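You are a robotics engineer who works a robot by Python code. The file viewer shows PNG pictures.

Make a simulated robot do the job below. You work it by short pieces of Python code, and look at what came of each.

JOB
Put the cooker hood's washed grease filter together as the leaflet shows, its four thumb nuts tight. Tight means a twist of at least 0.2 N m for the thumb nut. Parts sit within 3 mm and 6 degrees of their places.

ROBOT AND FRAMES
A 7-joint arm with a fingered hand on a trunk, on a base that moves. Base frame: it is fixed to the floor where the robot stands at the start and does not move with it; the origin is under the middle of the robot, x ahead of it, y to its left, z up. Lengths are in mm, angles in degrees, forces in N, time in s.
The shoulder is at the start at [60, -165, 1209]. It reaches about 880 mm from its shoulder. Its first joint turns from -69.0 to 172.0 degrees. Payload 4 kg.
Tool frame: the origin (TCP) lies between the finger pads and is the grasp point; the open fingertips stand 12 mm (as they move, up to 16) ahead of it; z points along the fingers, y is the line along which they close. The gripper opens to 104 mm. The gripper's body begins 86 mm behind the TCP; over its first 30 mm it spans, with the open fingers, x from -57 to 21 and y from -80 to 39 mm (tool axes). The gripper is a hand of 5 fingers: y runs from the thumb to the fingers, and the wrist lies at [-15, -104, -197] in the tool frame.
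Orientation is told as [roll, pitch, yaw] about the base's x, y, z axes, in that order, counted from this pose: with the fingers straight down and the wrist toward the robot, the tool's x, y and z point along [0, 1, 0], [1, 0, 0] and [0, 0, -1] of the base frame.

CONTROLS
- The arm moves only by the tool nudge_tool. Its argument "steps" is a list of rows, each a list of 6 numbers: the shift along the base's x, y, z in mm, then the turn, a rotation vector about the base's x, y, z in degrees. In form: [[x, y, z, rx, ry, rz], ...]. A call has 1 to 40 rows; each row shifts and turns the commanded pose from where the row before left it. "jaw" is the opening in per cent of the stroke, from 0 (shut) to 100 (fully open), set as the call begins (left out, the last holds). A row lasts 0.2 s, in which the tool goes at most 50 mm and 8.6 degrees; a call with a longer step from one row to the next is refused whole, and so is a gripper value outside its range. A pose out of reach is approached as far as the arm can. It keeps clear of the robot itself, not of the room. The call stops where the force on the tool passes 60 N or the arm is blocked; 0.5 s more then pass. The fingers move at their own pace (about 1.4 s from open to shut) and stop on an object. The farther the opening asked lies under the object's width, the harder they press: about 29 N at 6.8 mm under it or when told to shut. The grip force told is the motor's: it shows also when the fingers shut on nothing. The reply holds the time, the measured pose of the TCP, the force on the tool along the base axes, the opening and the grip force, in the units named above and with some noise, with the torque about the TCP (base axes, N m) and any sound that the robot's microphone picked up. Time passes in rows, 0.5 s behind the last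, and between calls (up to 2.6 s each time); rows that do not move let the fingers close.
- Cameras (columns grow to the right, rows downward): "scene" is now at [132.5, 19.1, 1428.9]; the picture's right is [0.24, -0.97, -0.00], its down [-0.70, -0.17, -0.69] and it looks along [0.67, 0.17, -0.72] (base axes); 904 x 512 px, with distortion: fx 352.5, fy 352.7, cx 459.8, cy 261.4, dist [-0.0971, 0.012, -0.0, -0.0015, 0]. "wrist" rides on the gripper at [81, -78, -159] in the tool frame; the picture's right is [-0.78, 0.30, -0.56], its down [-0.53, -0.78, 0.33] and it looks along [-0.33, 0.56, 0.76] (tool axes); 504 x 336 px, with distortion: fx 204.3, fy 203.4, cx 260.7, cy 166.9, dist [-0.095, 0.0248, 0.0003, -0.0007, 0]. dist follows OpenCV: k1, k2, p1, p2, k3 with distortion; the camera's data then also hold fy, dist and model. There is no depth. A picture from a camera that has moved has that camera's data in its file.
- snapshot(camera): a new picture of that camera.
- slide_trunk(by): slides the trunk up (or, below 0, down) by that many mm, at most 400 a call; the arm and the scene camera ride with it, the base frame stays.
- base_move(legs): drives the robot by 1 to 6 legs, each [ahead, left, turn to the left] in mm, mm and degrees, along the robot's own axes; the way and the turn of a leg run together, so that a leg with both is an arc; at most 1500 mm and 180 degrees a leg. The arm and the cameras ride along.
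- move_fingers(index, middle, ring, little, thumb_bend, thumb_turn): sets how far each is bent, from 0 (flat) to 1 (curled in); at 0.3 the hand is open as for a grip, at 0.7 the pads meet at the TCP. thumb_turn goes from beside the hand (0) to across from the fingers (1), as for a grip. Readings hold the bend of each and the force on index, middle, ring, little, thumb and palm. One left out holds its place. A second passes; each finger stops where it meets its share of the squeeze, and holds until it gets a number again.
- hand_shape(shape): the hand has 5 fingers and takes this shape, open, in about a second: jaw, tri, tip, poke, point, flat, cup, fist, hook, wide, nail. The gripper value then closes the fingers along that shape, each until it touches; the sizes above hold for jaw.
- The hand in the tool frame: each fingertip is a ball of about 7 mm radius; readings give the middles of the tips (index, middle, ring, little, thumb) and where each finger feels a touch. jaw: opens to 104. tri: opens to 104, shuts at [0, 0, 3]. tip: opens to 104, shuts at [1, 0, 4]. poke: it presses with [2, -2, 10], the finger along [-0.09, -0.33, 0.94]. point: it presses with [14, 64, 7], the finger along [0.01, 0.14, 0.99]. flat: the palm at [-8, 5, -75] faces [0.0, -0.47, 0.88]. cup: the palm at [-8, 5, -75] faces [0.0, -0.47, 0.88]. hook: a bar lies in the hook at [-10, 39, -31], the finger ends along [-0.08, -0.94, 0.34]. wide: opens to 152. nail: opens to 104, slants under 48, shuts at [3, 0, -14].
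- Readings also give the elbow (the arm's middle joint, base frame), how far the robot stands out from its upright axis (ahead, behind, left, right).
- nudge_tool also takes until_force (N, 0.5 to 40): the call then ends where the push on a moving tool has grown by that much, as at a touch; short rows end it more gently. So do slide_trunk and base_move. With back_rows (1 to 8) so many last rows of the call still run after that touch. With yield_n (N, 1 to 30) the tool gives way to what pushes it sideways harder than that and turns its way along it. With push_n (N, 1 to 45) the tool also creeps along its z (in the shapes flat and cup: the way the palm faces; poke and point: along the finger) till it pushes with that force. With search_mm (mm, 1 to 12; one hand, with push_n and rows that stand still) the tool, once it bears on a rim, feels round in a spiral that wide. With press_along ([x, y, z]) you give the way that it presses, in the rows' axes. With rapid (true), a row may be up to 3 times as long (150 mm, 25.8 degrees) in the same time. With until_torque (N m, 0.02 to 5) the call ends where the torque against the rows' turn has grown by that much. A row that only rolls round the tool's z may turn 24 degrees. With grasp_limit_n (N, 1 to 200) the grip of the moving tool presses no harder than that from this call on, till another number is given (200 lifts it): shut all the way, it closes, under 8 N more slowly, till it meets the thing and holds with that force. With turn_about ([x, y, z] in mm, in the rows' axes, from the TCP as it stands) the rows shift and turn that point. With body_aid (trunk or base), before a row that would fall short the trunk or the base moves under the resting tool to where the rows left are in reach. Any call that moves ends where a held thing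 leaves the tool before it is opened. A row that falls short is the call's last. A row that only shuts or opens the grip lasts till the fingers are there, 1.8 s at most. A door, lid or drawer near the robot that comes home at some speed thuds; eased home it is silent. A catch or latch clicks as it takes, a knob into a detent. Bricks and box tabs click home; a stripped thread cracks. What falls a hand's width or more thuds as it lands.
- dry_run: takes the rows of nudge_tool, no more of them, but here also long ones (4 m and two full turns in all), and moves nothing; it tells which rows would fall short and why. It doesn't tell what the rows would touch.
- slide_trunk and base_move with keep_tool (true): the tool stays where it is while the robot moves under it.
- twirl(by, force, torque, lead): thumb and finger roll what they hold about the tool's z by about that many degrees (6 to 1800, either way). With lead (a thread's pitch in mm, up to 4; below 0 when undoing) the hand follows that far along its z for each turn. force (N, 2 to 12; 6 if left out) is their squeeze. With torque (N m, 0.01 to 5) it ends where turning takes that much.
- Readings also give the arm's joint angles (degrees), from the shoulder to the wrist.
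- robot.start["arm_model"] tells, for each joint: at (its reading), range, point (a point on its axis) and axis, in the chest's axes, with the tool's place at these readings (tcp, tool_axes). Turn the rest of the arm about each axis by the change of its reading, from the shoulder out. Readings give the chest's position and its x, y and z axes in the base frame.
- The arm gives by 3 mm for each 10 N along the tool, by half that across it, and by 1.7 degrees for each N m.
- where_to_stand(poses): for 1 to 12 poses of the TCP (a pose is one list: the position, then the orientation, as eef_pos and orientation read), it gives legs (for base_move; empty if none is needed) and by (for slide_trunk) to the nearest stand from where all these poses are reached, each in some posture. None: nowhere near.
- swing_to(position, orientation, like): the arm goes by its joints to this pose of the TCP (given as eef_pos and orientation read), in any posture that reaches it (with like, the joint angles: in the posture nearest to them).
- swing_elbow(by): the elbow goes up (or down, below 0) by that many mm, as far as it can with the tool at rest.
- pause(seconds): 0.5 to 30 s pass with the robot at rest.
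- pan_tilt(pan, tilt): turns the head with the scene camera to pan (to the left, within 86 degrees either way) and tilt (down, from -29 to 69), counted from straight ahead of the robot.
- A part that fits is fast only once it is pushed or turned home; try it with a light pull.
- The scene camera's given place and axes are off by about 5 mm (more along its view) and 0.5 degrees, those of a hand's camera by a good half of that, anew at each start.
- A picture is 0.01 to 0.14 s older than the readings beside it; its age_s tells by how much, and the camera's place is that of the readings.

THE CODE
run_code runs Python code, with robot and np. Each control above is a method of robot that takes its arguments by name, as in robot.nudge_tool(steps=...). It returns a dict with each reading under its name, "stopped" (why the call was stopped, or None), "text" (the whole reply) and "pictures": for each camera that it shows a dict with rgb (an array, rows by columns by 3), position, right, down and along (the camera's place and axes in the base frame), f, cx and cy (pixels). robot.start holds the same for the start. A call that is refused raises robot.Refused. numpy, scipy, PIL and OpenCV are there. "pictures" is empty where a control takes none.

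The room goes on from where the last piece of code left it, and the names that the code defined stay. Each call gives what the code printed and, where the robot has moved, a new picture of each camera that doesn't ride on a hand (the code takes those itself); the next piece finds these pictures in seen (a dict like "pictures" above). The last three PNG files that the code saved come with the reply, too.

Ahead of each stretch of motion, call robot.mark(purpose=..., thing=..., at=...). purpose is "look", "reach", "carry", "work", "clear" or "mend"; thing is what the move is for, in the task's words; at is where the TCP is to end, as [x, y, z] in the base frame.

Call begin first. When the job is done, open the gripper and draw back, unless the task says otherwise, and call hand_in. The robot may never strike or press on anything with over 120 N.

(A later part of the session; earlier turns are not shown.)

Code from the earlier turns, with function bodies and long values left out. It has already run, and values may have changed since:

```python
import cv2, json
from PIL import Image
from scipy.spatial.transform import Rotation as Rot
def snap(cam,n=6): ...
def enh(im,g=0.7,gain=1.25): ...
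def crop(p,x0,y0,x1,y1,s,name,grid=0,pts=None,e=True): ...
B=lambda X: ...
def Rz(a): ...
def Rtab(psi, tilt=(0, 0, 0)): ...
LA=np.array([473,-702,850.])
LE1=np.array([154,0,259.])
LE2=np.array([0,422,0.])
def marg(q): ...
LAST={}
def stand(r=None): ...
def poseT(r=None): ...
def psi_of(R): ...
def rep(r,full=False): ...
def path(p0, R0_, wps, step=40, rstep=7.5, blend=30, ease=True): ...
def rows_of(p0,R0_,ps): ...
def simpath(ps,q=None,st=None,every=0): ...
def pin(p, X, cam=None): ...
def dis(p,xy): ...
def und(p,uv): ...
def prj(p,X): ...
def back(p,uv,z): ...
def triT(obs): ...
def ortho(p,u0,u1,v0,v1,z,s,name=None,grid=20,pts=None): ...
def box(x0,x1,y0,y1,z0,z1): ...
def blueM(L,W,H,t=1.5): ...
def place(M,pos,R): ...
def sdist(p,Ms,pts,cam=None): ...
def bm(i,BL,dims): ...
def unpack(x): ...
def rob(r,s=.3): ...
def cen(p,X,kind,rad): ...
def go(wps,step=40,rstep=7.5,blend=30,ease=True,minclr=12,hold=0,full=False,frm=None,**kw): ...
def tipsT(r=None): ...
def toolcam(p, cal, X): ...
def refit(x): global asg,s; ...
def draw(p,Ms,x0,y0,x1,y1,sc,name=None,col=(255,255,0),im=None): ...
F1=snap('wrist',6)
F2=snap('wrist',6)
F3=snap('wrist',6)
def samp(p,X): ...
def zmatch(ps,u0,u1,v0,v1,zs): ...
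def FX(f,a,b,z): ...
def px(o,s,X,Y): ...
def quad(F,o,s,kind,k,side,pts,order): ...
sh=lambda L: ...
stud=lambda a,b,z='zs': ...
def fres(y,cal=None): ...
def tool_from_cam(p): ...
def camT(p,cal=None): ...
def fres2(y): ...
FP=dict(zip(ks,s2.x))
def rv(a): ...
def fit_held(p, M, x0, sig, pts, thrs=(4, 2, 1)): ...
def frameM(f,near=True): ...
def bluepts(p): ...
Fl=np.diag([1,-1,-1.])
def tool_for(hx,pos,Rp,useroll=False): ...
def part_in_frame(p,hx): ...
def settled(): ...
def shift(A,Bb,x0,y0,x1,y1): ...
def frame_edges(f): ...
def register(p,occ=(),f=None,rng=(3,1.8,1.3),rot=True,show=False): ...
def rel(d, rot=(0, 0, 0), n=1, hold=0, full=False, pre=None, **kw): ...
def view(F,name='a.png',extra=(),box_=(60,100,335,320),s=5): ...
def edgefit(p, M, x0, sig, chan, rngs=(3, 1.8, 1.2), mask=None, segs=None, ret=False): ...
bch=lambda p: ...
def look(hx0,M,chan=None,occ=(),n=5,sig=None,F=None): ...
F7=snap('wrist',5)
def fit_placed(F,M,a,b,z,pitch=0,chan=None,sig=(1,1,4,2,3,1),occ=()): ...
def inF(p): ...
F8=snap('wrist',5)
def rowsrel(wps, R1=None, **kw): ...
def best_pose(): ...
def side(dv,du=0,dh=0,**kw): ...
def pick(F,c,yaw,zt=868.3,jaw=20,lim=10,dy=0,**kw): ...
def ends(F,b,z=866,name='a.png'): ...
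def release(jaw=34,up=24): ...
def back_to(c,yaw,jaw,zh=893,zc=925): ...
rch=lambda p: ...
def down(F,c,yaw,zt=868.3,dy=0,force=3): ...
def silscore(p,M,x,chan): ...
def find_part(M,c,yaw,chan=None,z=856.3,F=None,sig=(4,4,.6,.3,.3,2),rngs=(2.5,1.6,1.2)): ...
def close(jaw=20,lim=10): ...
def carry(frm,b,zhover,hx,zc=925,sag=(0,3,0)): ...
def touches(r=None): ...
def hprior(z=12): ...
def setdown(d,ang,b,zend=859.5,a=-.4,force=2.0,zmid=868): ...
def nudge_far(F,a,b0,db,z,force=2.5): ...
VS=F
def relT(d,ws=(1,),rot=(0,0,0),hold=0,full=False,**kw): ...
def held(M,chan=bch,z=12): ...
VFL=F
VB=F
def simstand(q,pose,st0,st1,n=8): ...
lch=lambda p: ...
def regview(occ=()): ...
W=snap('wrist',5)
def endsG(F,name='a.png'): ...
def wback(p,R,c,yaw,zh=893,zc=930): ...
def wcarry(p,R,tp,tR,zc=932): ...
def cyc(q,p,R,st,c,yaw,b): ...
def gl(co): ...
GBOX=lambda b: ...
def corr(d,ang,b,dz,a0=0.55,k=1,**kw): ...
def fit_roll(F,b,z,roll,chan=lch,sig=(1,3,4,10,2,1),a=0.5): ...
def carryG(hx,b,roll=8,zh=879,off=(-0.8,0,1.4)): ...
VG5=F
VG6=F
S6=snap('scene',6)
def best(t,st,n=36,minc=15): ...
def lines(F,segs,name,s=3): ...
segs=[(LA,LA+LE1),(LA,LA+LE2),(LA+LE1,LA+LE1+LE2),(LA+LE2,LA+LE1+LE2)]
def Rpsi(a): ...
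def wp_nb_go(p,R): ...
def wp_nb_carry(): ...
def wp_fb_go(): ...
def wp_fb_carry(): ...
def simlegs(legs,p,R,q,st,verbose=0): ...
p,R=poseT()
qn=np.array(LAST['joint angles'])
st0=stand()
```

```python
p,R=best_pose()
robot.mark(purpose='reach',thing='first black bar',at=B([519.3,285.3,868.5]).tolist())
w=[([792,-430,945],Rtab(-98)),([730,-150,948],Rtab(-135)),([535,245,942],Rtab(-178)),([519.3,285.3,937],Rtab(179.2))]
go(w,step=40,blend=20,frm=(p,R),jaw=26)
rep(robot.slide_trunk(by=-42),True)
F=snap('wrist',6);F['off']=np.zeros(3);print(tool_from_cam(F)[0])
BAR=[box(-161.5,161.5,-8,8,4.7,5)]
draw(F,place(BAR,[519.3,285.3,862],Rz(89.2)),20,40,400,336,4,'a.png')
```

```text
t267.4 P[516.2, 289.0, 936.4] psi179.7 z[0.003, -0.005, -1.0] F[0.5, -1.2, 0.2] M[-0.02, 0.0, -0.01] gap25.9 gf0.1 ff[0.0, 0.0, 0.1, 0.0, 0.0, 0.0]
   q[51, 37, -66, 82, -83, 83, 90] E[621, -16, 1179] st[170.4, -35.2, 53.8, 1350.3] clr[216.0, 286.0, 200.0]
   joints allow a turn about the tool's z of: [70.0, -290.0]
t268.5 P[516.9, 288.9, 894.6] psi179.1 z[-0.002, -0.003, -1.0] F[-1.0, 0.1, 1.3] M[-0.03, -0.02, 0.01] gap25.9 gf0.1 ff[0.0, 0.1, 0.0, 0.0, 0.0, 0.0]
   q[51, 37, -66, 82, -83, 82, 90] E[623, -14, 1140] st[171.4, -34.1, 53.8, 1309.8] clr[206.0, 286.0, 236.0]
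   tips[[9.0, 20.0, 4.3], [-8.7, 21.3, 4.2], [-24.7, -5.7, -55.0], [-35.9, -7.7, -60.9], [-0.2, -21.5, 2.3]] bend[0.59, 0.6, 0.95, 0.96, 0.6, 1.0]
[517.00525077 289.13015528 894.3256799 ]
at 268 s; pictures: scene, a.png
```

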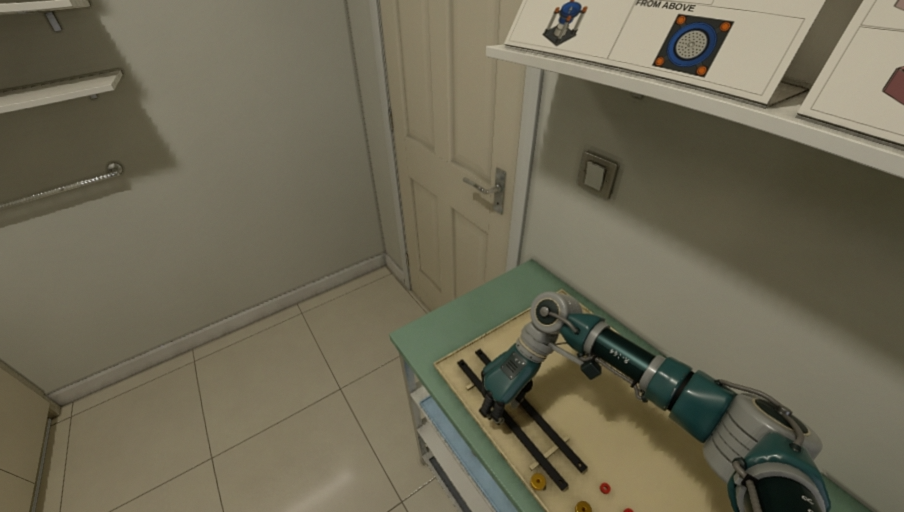

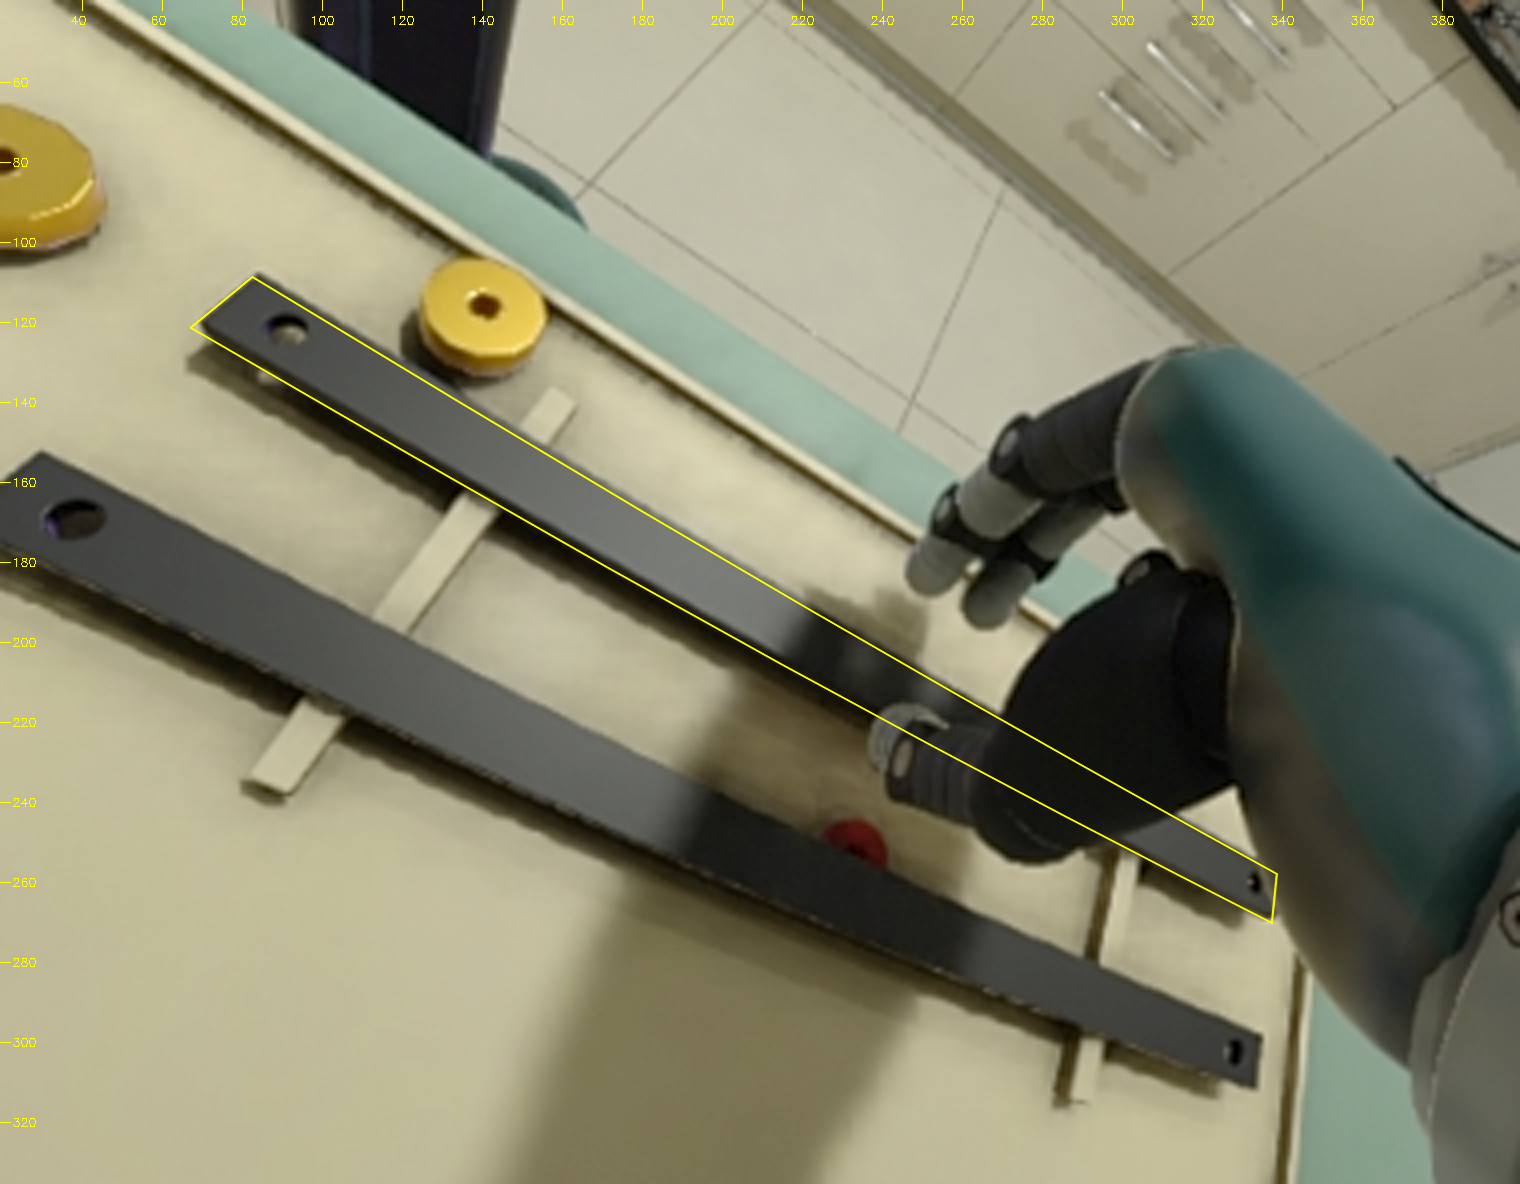

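```python
VBAR=F
crop(F,55,95,175,175,12,'a.png',grid=5);crop(F,280,235,345,320,14,'b.png',grid=5);crop(F,0,140,120,245,11,'c.png',grid=5)
```

```text
at 268 s; pictures: a.png, b.png, c.png
```

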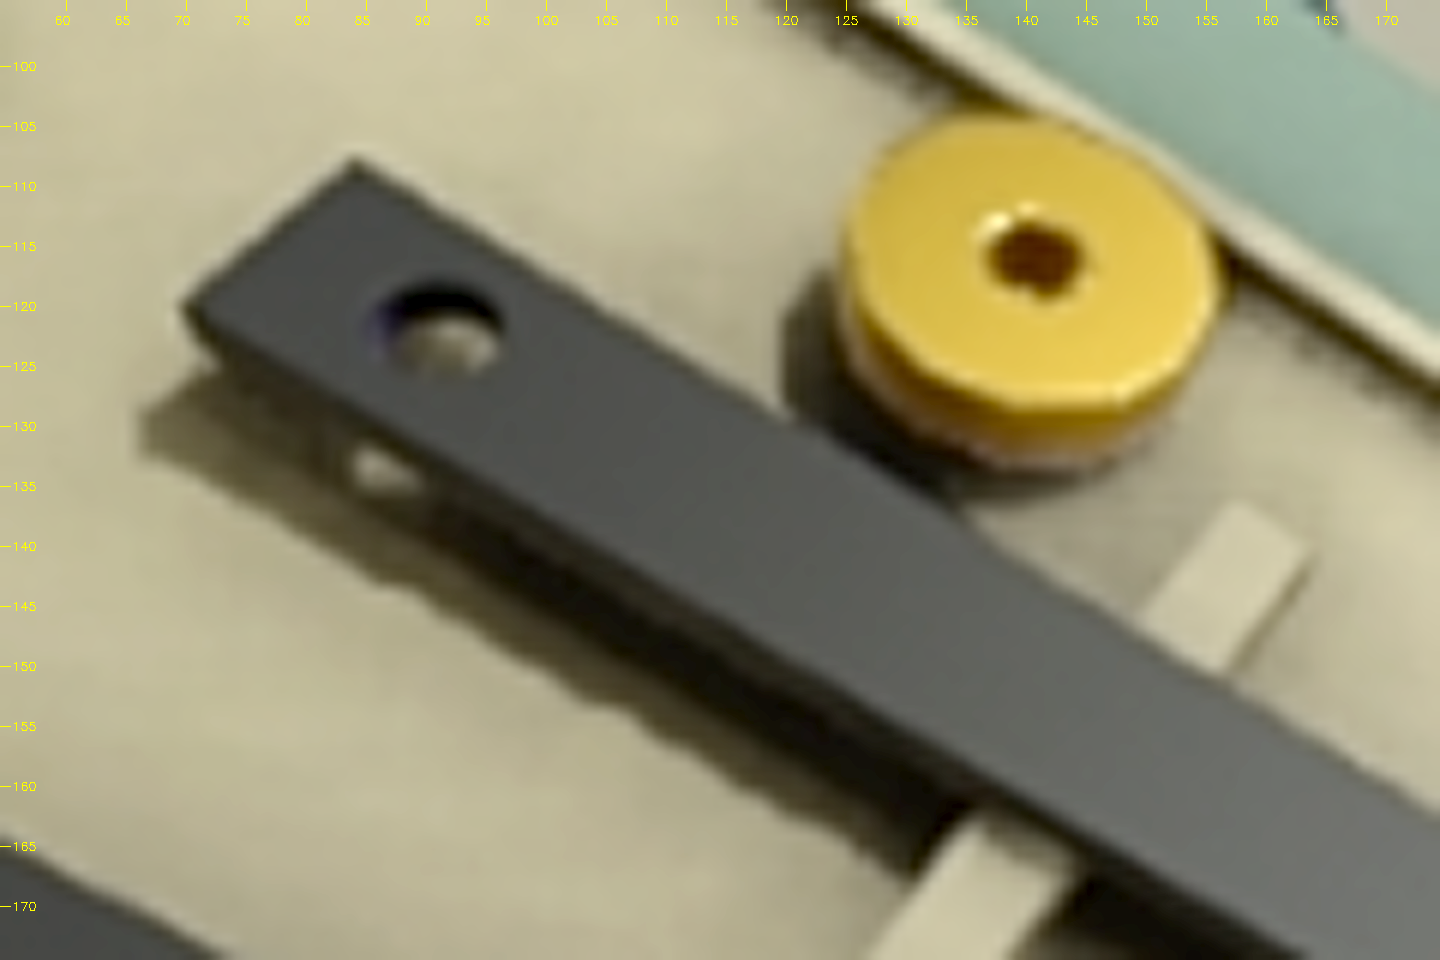

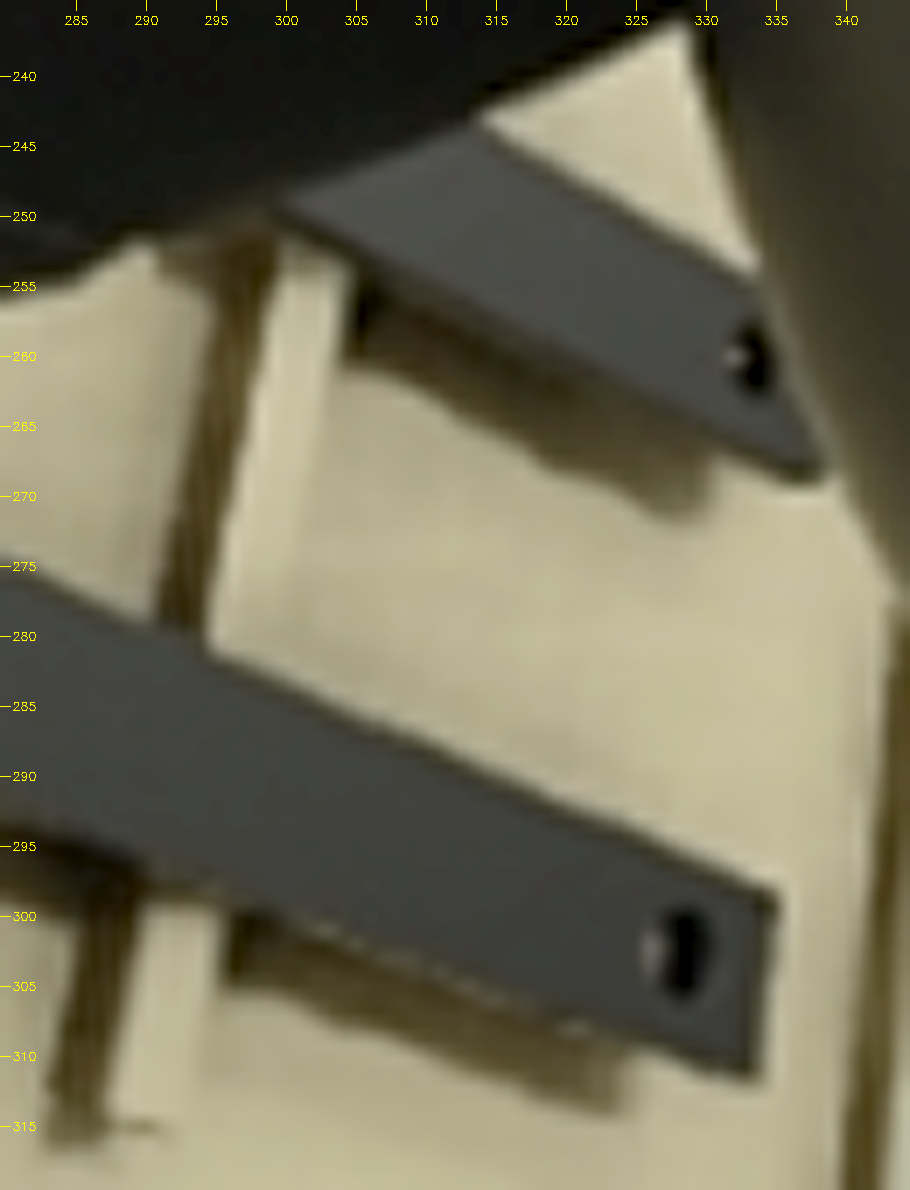

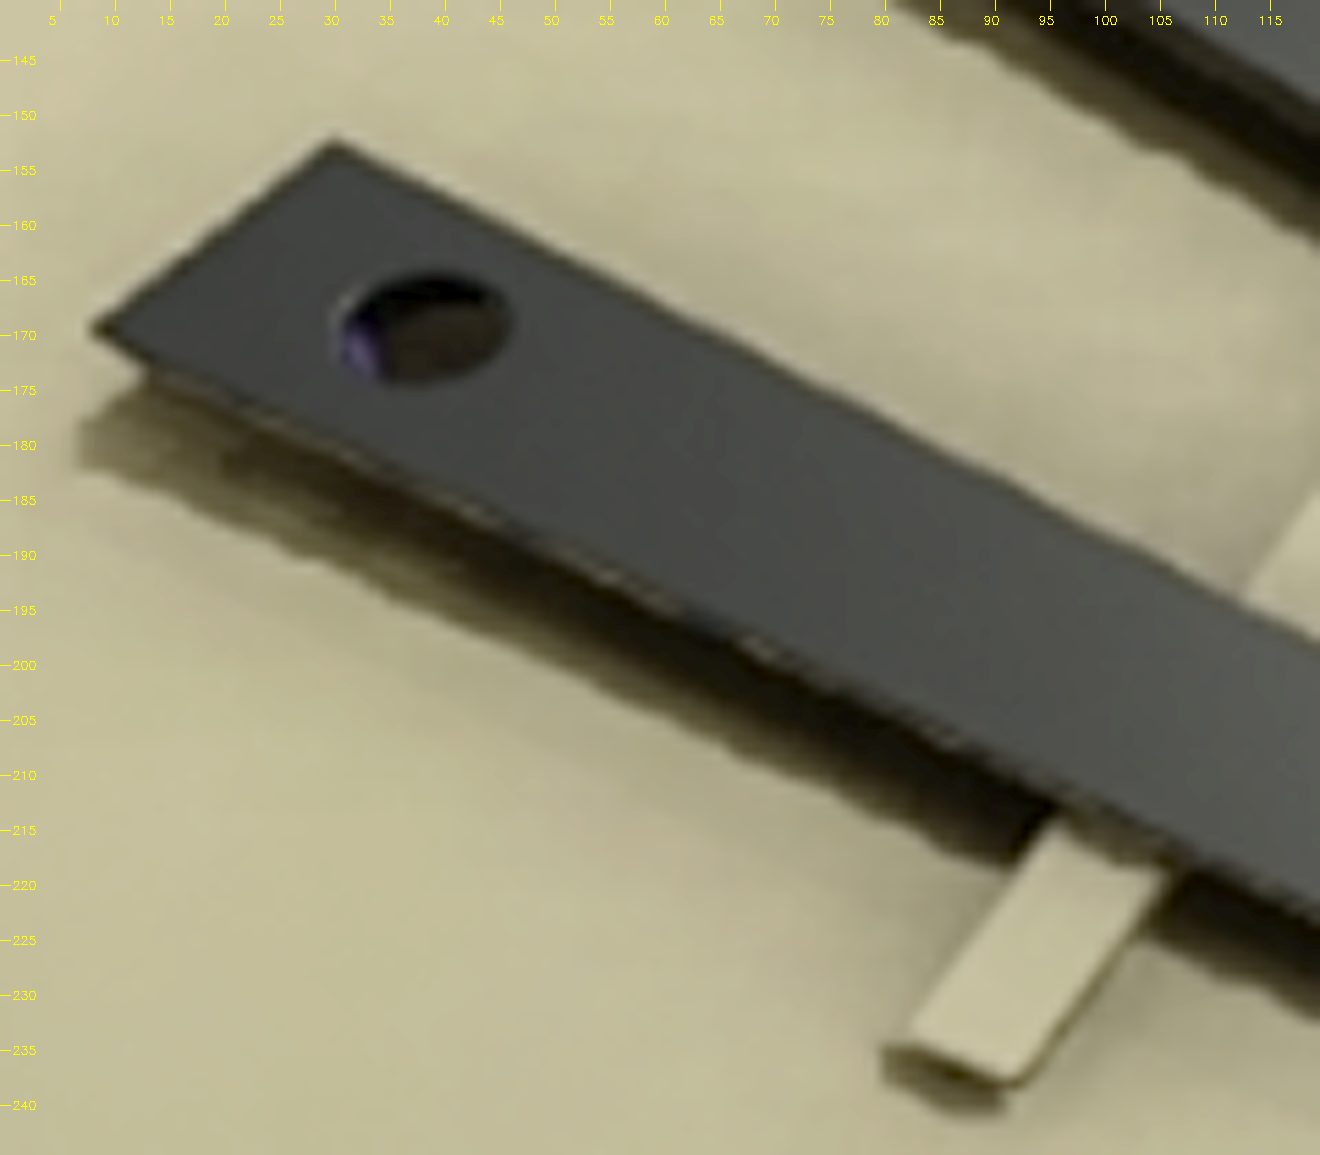

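```python
print(triT([(VS,(105.6,288.4)),(F,(91.3,122.0))]),triT([(VS,(146.5,221.5)),(F,(38,169.5))]))
print('nut1 top',triT([(S6,(533,486.5)),(F,(140.5,116))]))
for z in (864,865,866,867,868):
    X=back(F,[(91.3,122.0),(333.0,260.2),(38,169.5),(328,302.5)],z);print(z,X[:,:2].round(1).tolist(),np.linalg.norm(X[0]-X[1]).round(1),np.linalg.norm(X[2]-X[3]).round(1))
dch=lambda p:p['rgbf']@np.array([.5,.5,0],np.float32)
a=ortho(F,495,590,110,200,866,8,grid=10);b=ortho(F,495,590,370,460,866,8,grid=10);Image.fromarray(np.hstack([b,a])).save('a.png')
```

```text
(array([517.1, 137. , 870.3]), [[-0.7, 0.4], [-0.6, 0.1]]) (array([566.4, 136.2, 870.6]), [[-0.4, 0.2], [-0.6, 0.1]])
nut1 top (array([487.1, 161.2, 869.1]), [[-0.2, -0.1], [-0.4, -0.1]])
864 [[514.1, 134.7], [518.9, 439.3], [565.2, 133.7], [569.9, 438.7]] 304.6 305.1
865 [[514.5, 135.1], [519.3, 438.1], [565.4, 134.1], [570.0, 437.5]] 303.0 303.5
866 [[515.0, 135.5], [519.7, 436.9], [565.5, 134.5], [570.1, 436.3]] 301.4 301.9
867 [[515.4, 135.9], [520.1, 435.7], [565.7, 134.9], [570.2, 435.1]] 299.8 300.2
868 [[515.8, 136.3], [520.5, 434.5], [565.8, 135.3], [570.4, 433.9]] 298.2 298.6
at 268 s; pictures: a.png
```

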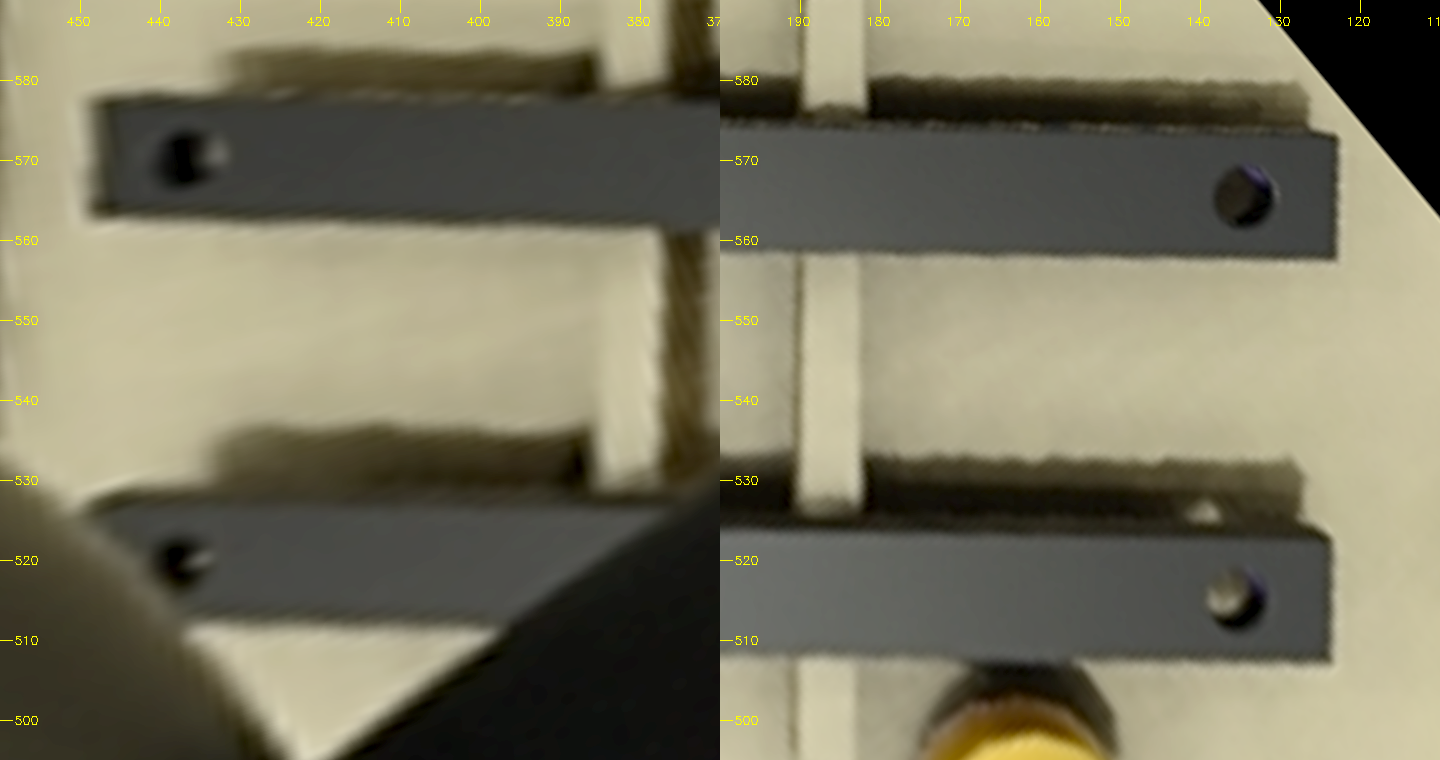

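```python
t,R=tool_from_cam(F);Rg=Rtab(179.1)
ps=[(np.array([517.6,286.5,884]),Rg),(np.array([517.9,285.6,875]),Rg),(np.array([517.9,285.6,871]),Rg),(np.array([517.9,285.6,869]),Rg),(np.array([517.9,285.6,867.6]),Rg)]
rep(robot.nudge_tool(steps=rows_of(t,R,ps),until_force=1.5),True)
F=snap('wrist',5);F['off']=np.zeros(3);t,R=tool_from_cam(F)
BAR=[box(-161.7,161.7,-8,8,0,5)]
h0=np.r_[R.T@(np.array([517.8,285.8,862.3])-t),np.degrees(Rot.from_matrix(R.T@Rz(-90.9)@Fl).as_rotvec())]
h,n,sd=edgefit(F,BAR,h0,np.array([3,3,3,.3,.3,1]),dch(F));print(h0.round(2),h.round(2),n,sd)
draw(F,place(BAR,t+R@h[:3],R@rv(h[3:])@Fl),20,40,400,336,4,'a.png')
```

```text
t270.4 P[518.2, 286.2, 868.2] psi179.4 z[0.0, 0.0, -1.0] F[1.1, -0.6, -0.9] M[0.01, 0.01, 0.02] gap25.9 gf0.1 ff[0.1, 0.0, 0.0, 0.0, 0.0, 0.0]
   q[49, 36, -67, 79, -84, 81, 87] E[614, -16, 1131] st[171.6, -34.0, 53.8, 1309.8] clr[206.0, 291.0, 243.0]
   joints allow a turn about the tool's z of: [70.0, -300.0]
   tips[[9.0, 20.0, 4.3], [-8.7, 21.3, 4.2], [-24.7, -5.7, -55.0], [-35.9, -7.7, -60.9], [-0.2, -21.5, 2.3]] bend[0.59, 0.6, 0.95, 0.96, 0.6, 1.0]
[ 0.3   0.86  5.31 -0.03  0.05  0.26] [ 0.31  0.52  5.86 -0.03 -0.01  0.21] 133 0.2
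at 270 s; pictures: scene, a.png
```

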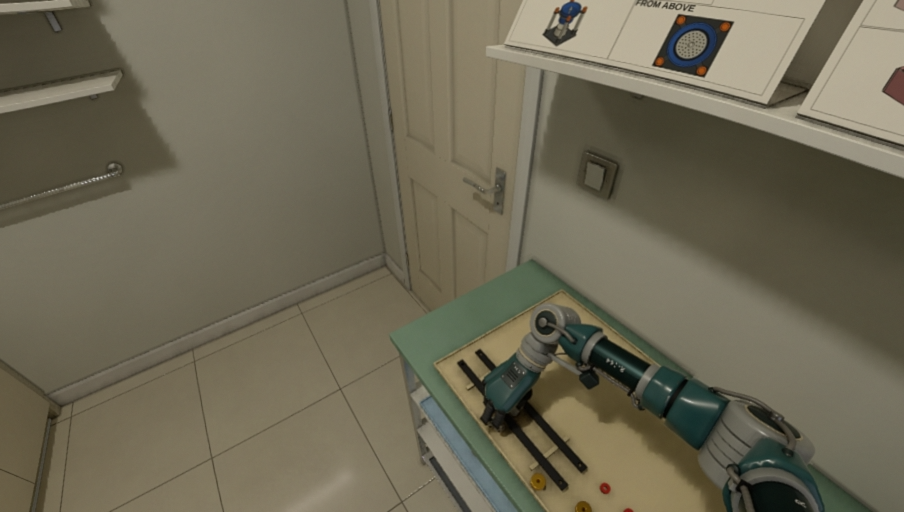

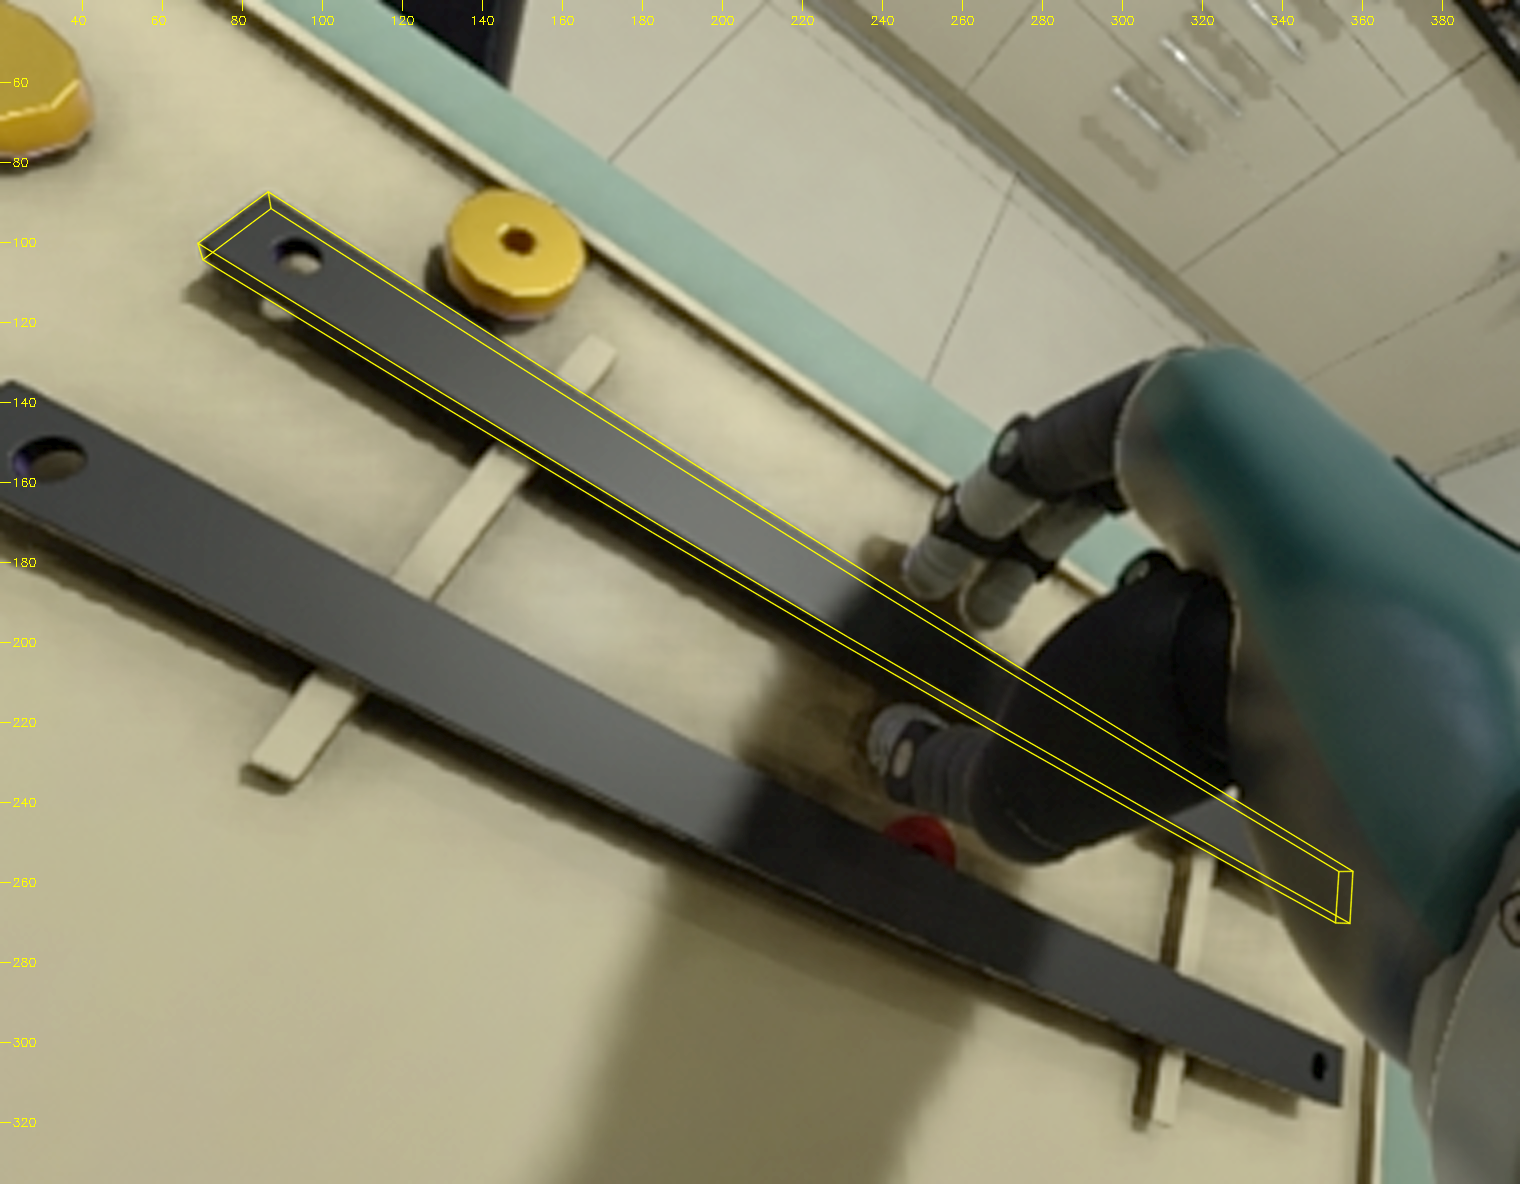

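```python
close(0,16)
rep(robot.pause(seconds=.5),True) if LAST['finger_force']<12 else None
G=snap('wrist',6);G['off']=np.zeros(3);t,R=tool_from_cam(G);GB0=G
hx,n,sd=edgefit(G,BAR,h,np.array([1,2,.3,.2,.1,2]),dch(G));print(hx.round(2),n,sd)
draw(G,place(BAR,t+R@hx[:3],R@rv(hx[3:])@Fl),50,70,360,290,5,'a.png')
```

```text
t271.7 P[518.2, 286.3, 867.8] psi179.4 z[0.0, 0.0, -1.0] F[0.5, 0.0, 0.2] M[-0.01, -0.02, 0.0] gap11.8 gf16.3 ff[8.0, 6.2, 0.1, 0.0, 14.4, 0.0]
   q[49, 36, -67, 79, -84, 81, 87] E[614, -16, 1131] st[171.6, -34.0, 53.8, 1309.8] clr[206.0, 291.0, 243.0]
   mean force: [-0.17, -0.11, 0.19] / touch: [[8.5, 6.8, 4.4], [-9.3, 6.6, 3.1], -, -, [-0.1, -8.9, 2.8]] / joints allow a turn about the tool's z of: [70.0, -300.0]
[ 0.57  0.09  5.85 -0.03 -0.01 -1.21] 157 0.43
at 272 s; pictures: scene, a.png
```

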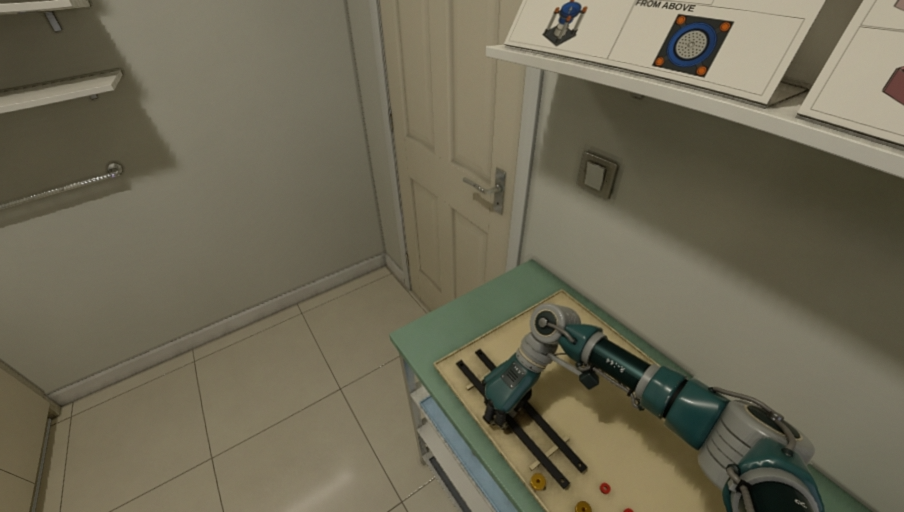

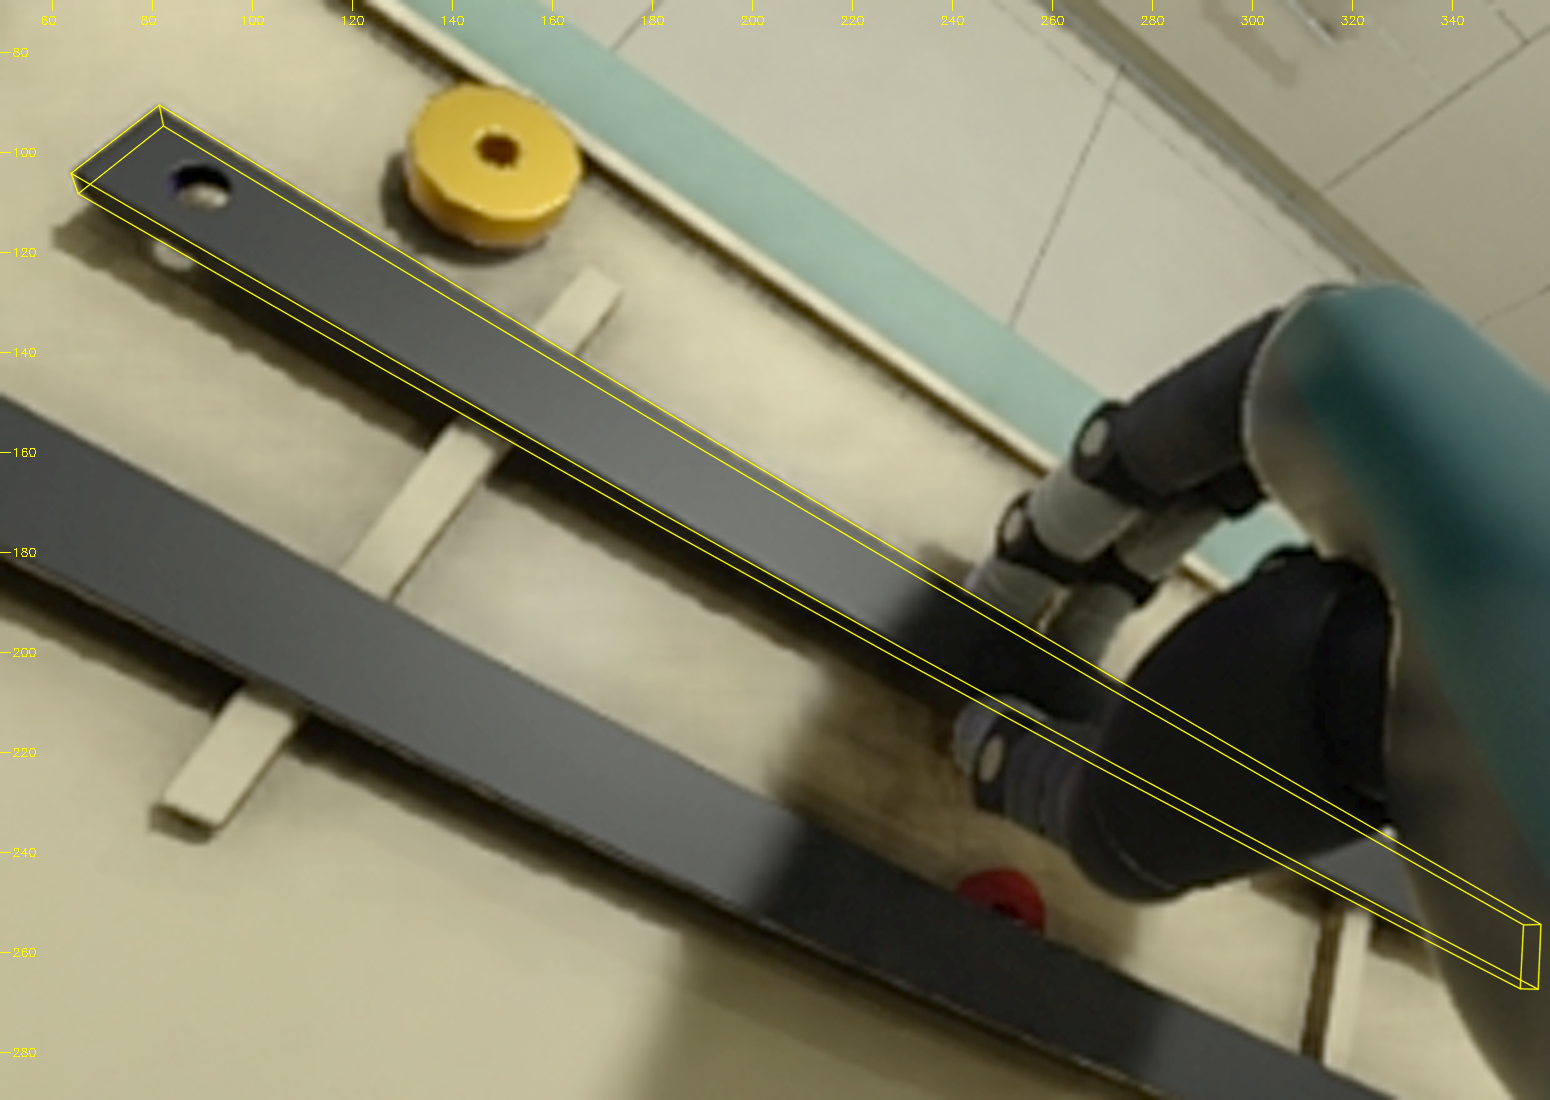

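```python
p,R=best_pose()
Rbar=lambda tilt,flip=1:Rz(FP['yaw'])@Rz(-90*flip)@rv([0,tilt,0])   # bar x along -b (flip=1); tilt>0 dips the +x end
tp,tR=tool_for(hx*[1,1,1,0,0,1],FX(FP,-102.6,0,914),Rbar(1.0));print(tp,psi_of(tR),tR[:,2])
tp=tp+[0,3,0]
w=[(p+[1,0,24],R),([560,245,930],R),([712,20,934],tR),([tp[0]+6,tp[1]+70,934],tR),(tp,tR)]
ps=path(p,R,w,34,7.5,14);print([a_.round().tolist() for a_,_ in ps]);print(simpath(ps))
robot.mark(purpose='carry',thing='first black bar',at=B(FX(FP,-102.6,0,888)).tolist())
go(w,step=34,blend=14,frm=(p,R))
F=snap('wrist',6);F['off']=np.zeros(3);t,R=tool_from_cam(F)
h,n,sd=edgefit(F,BAR,hx,np.array([.2,1,.5,.3,2,2]),dch(F));print(h.round(2),n,sd)
F['Mh']=place(BAR,t+R@h[:3],R@rv(h[3:])@Fl)
view(F,'a.png',box_=(30,40,380,336),s=4)
```

```text
[ 697.35330157 -459.75544395  919.85558645] 179.62002116175483 [-0.00025197  0.01745059 -0.9998477 ]
[[519.0, 286.0, 882.0], [533.0, 272.0, 904.0], [552.0, 253.0, 923.0], [571.0, 229.0, 930.0], [589.0, 202.0, 931.0], [607.0, 175.0, 931.0], [626.0, 148.0, 932.0], [644.0, 121.0, 932.0], [662.0, 94.0, 933.0], [681.0, 66.0, 933.0], [699.0, 39.0, 934.0], [711.0, 11.0, 934.0], [711.0, -22.0, 934.0], [710.0, -55.0, 934.0], [710.0, -87.0, 934.0], [709.0, -120.0, 934.0], [708.0, -153.0, 934.0], [708.0, -185.0, 934.0], [707.0, -218.0, 934.0], [706.0, -251.0, 934.0], [706.0, -284.0, 934.0], [705.0, -316.0, 934.0], [704.0, -349.0, 934.0], [703.0, -382.0, 934.0], [701.0, -414.0, 929.0], [698.0, -446.0, 922.0], [697.0, -457.0, 920.0]]
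(array([  19.63528539,   95.63510887, -109.40089531,   48.42563816,  -21.69681974,   79.04607324,  -27.59849747]), array([ 52., 102.,  74.,  25.]), True)
t278.3 P[694.8, -457.4, 920.7] psi179.8 z[0.0, 0.023, -1.0] F[0.2, 0.1, -0.2] M[-0.03, 0.02, 0.02] gap10.7 gf16.0 ff[8.2, 5.9, 0.0, 0.1, 14.2, 0.0]
   q[20, 97, -109, 50, -23, 78, -27] E[600, -295, 1327] st[172.2, -40.6, 53.8, 1312.4] clr[51.0, 117.0, 87.0]
   touch: [[9.0, 7.4, 3.8], [-8.9, 6.9, 2.5], -, -, [0.5, -9.1, 2.5]] / joints allow a turn about the tool's z of: [230.0, -230.0]
[ 0.57 -0.23  6.   -0.01 -1.49 -0.23] 240 0.28
at 278 s; pictures: scene, a.png
```

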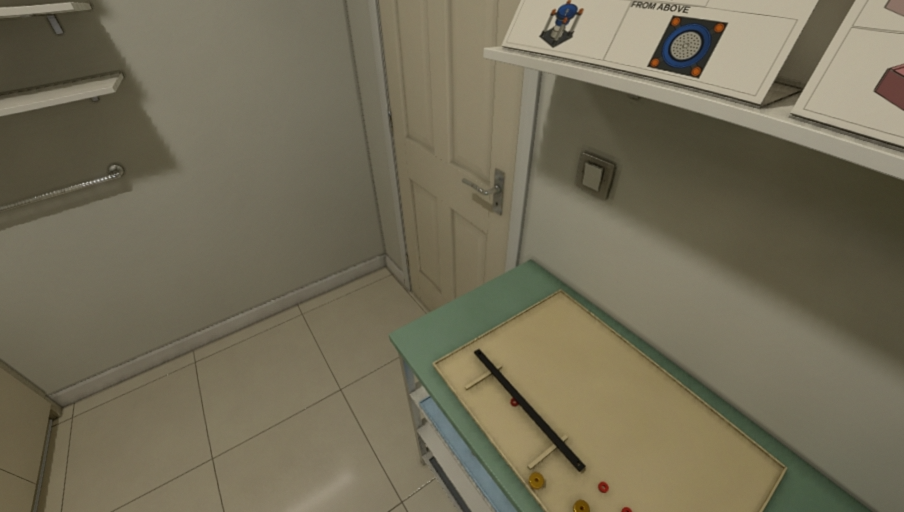

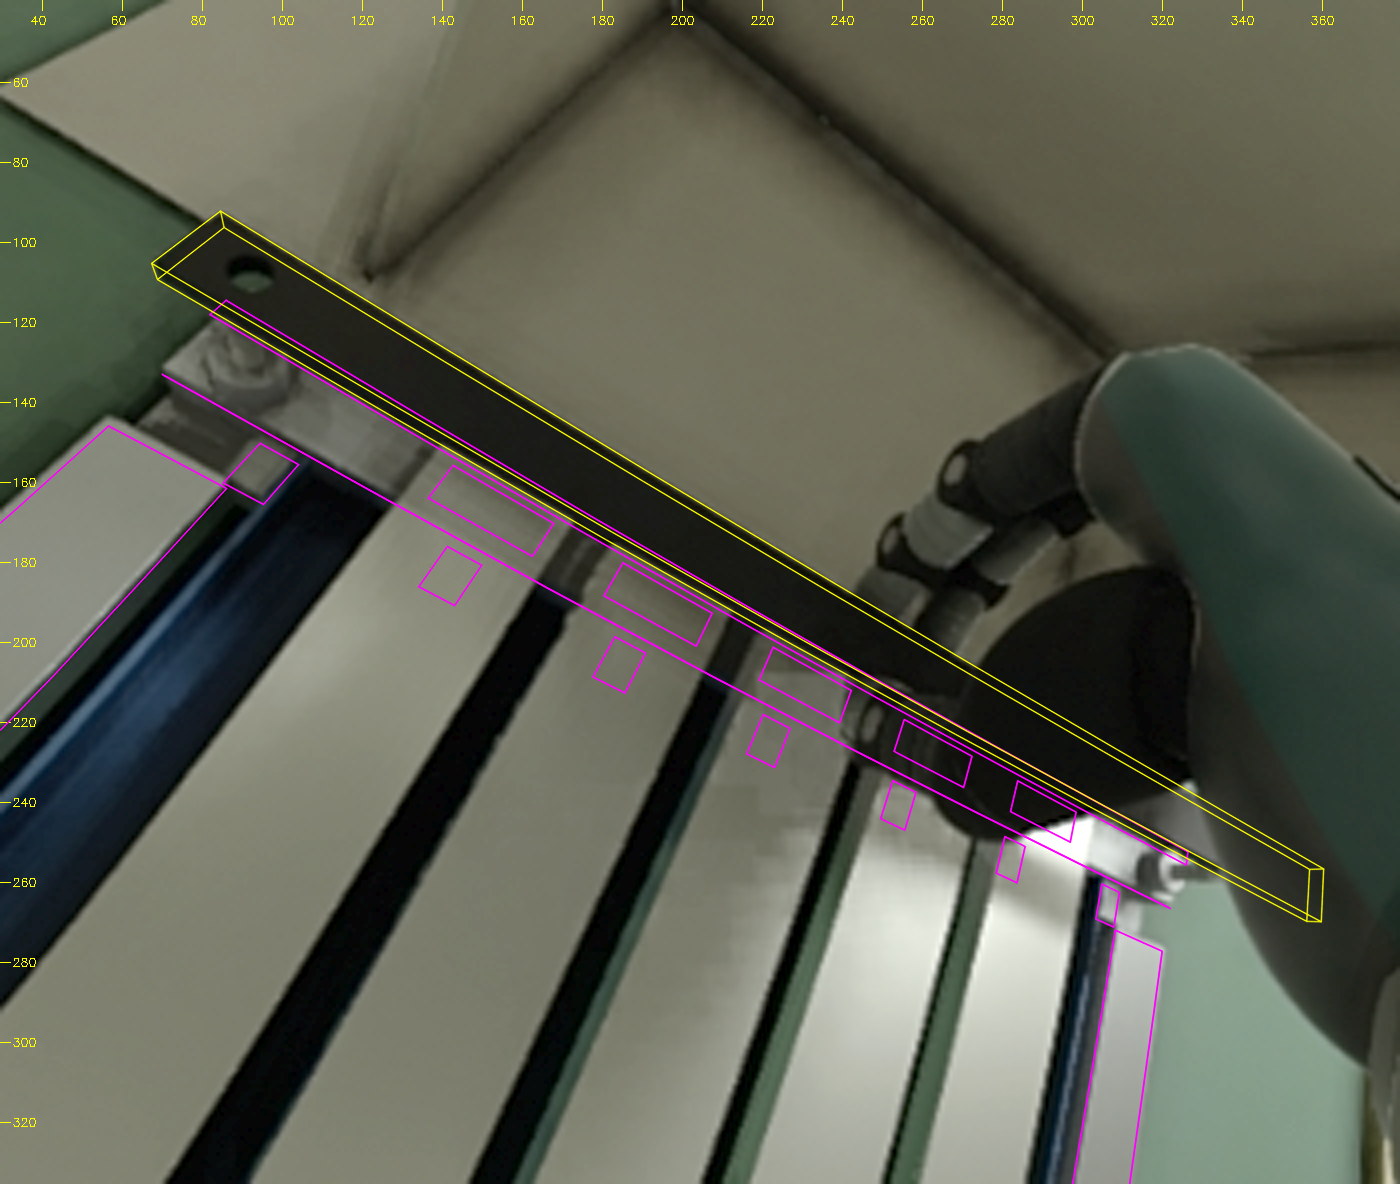

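```python
FB1=F
def orthoF(p,a0,a1,b0,b1,z,s,marks=(),circ=()):
    As=np.arange(a1,a0,-1/s);Bs=np.arange(b1,b0,-1/s);Bv,Av=np.meshgrid(Bs,As)
    X=np.c_[Av.ravel(),Bv.ravel(),np.zeros(Av.size)]@Rz(FP['yaw']).T+[FP['uc'],FP['vc'],z]
    uv=prj(p,X).astype(np.float32);im=cv2.remap(p['rgbf'],uv[:,0].reshape(Av.shape),uv[:,1].reshape(Av.shape),cv2.INTER_CUBIC)
    lo,hi=np.percentile(im,[.5,99.5]);im=(np.clip((im-lo)/(hi-lo+1e-6),0,1)**.8*255).astype(np.uint8).copy()
    for a_,b_,r_ in circ: cv2.circle(im,(int((b1-b_)*s*16),int((a1-a_)*s*16)),int(r_*s*16),(255,255,0),1,cv2.LINE_AA,4)
    return im
def reg0(p,occ=()):
    p['off']=np.zeros(3);o0,_=camT(p);x_,(o,Rc1),ne,md=register(p,list(occ));p['off']=o-o0;return x_.round(2),ne,md
GALL=GBOX(92)+GBOX(46)+GBOX(0)+GBOX(-46)+GBOX(-92)
W['off']=np.zeros(3)
for nm,p_,occ in (('VFL',VFL,()),('VB',VB,()),('W',W,place([box(-111,111,-17,17,0,10.5)],[791.9,-341.8,866.4],Rz(-34))),('F2',F2,()),('F3',F3,()),('F7',F7,()),('F8',F8,()),('VG5',VG5,GALL),('VG6',VG6,GALL)): print(nm,reg0(p_,occ))
rows_=[]
for z,r_ in ((878.5,7.5),(900,3)):
    rows_.append(np.hstack([orthoF(p_,sa*102.6-13,sa*102.6+13,sb*149.5-13,sb*149.5+13,z,9,circ=[(sa*102.6,sb*149.5,r_)]) for p_,sa,sb in ((VFL,1,1),(W,1,1),(W,-1,1),(F3,1,-1),(F8,1,-1),(VG5,1,-1))]))
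Image.fromarray(np.vstack(rows_)).save('a.png')
```

```text
VFL (array([ 0.14, -1.61, -1.64, -0.03, -0.04, -0.03]), 535, 0.27)
VB (array([-1.04, -0.58, -0.86, -0.02, -0.02, -0.06]), 540, 0.29)
W (array([-0.09,  0.41, -0.85, -0.04, -0.01, -0.06]), 492, 0.29)
F2 (array([-1.29,  0.14, -1.15, -0.03, -0.01, -0.05]), 552, 0.2)
F3 (array([-0.17, -0.17, -0.21,  0.  ,  0.04, -0.13]), 401, 0.21)
F7 (array([ 0.45, -0.56, -2.09,  0.01,  0.01,  0.03]), 367, 0.22)
F8 (array([ 0.04, -0.15, -1.08,  0.  , -0.01, -0.05]), 257, 0.24)
VG5 (array([-0.02,  0.29, -0.54,  0.  , -0.01, -0.09]), 79, 0.18)
VG6 (array([ 0.15,  0.23, -0.55,  0.  , -0.01,  0.  ]), 94, 0.17)
at 278 s; pictures: a.png
```

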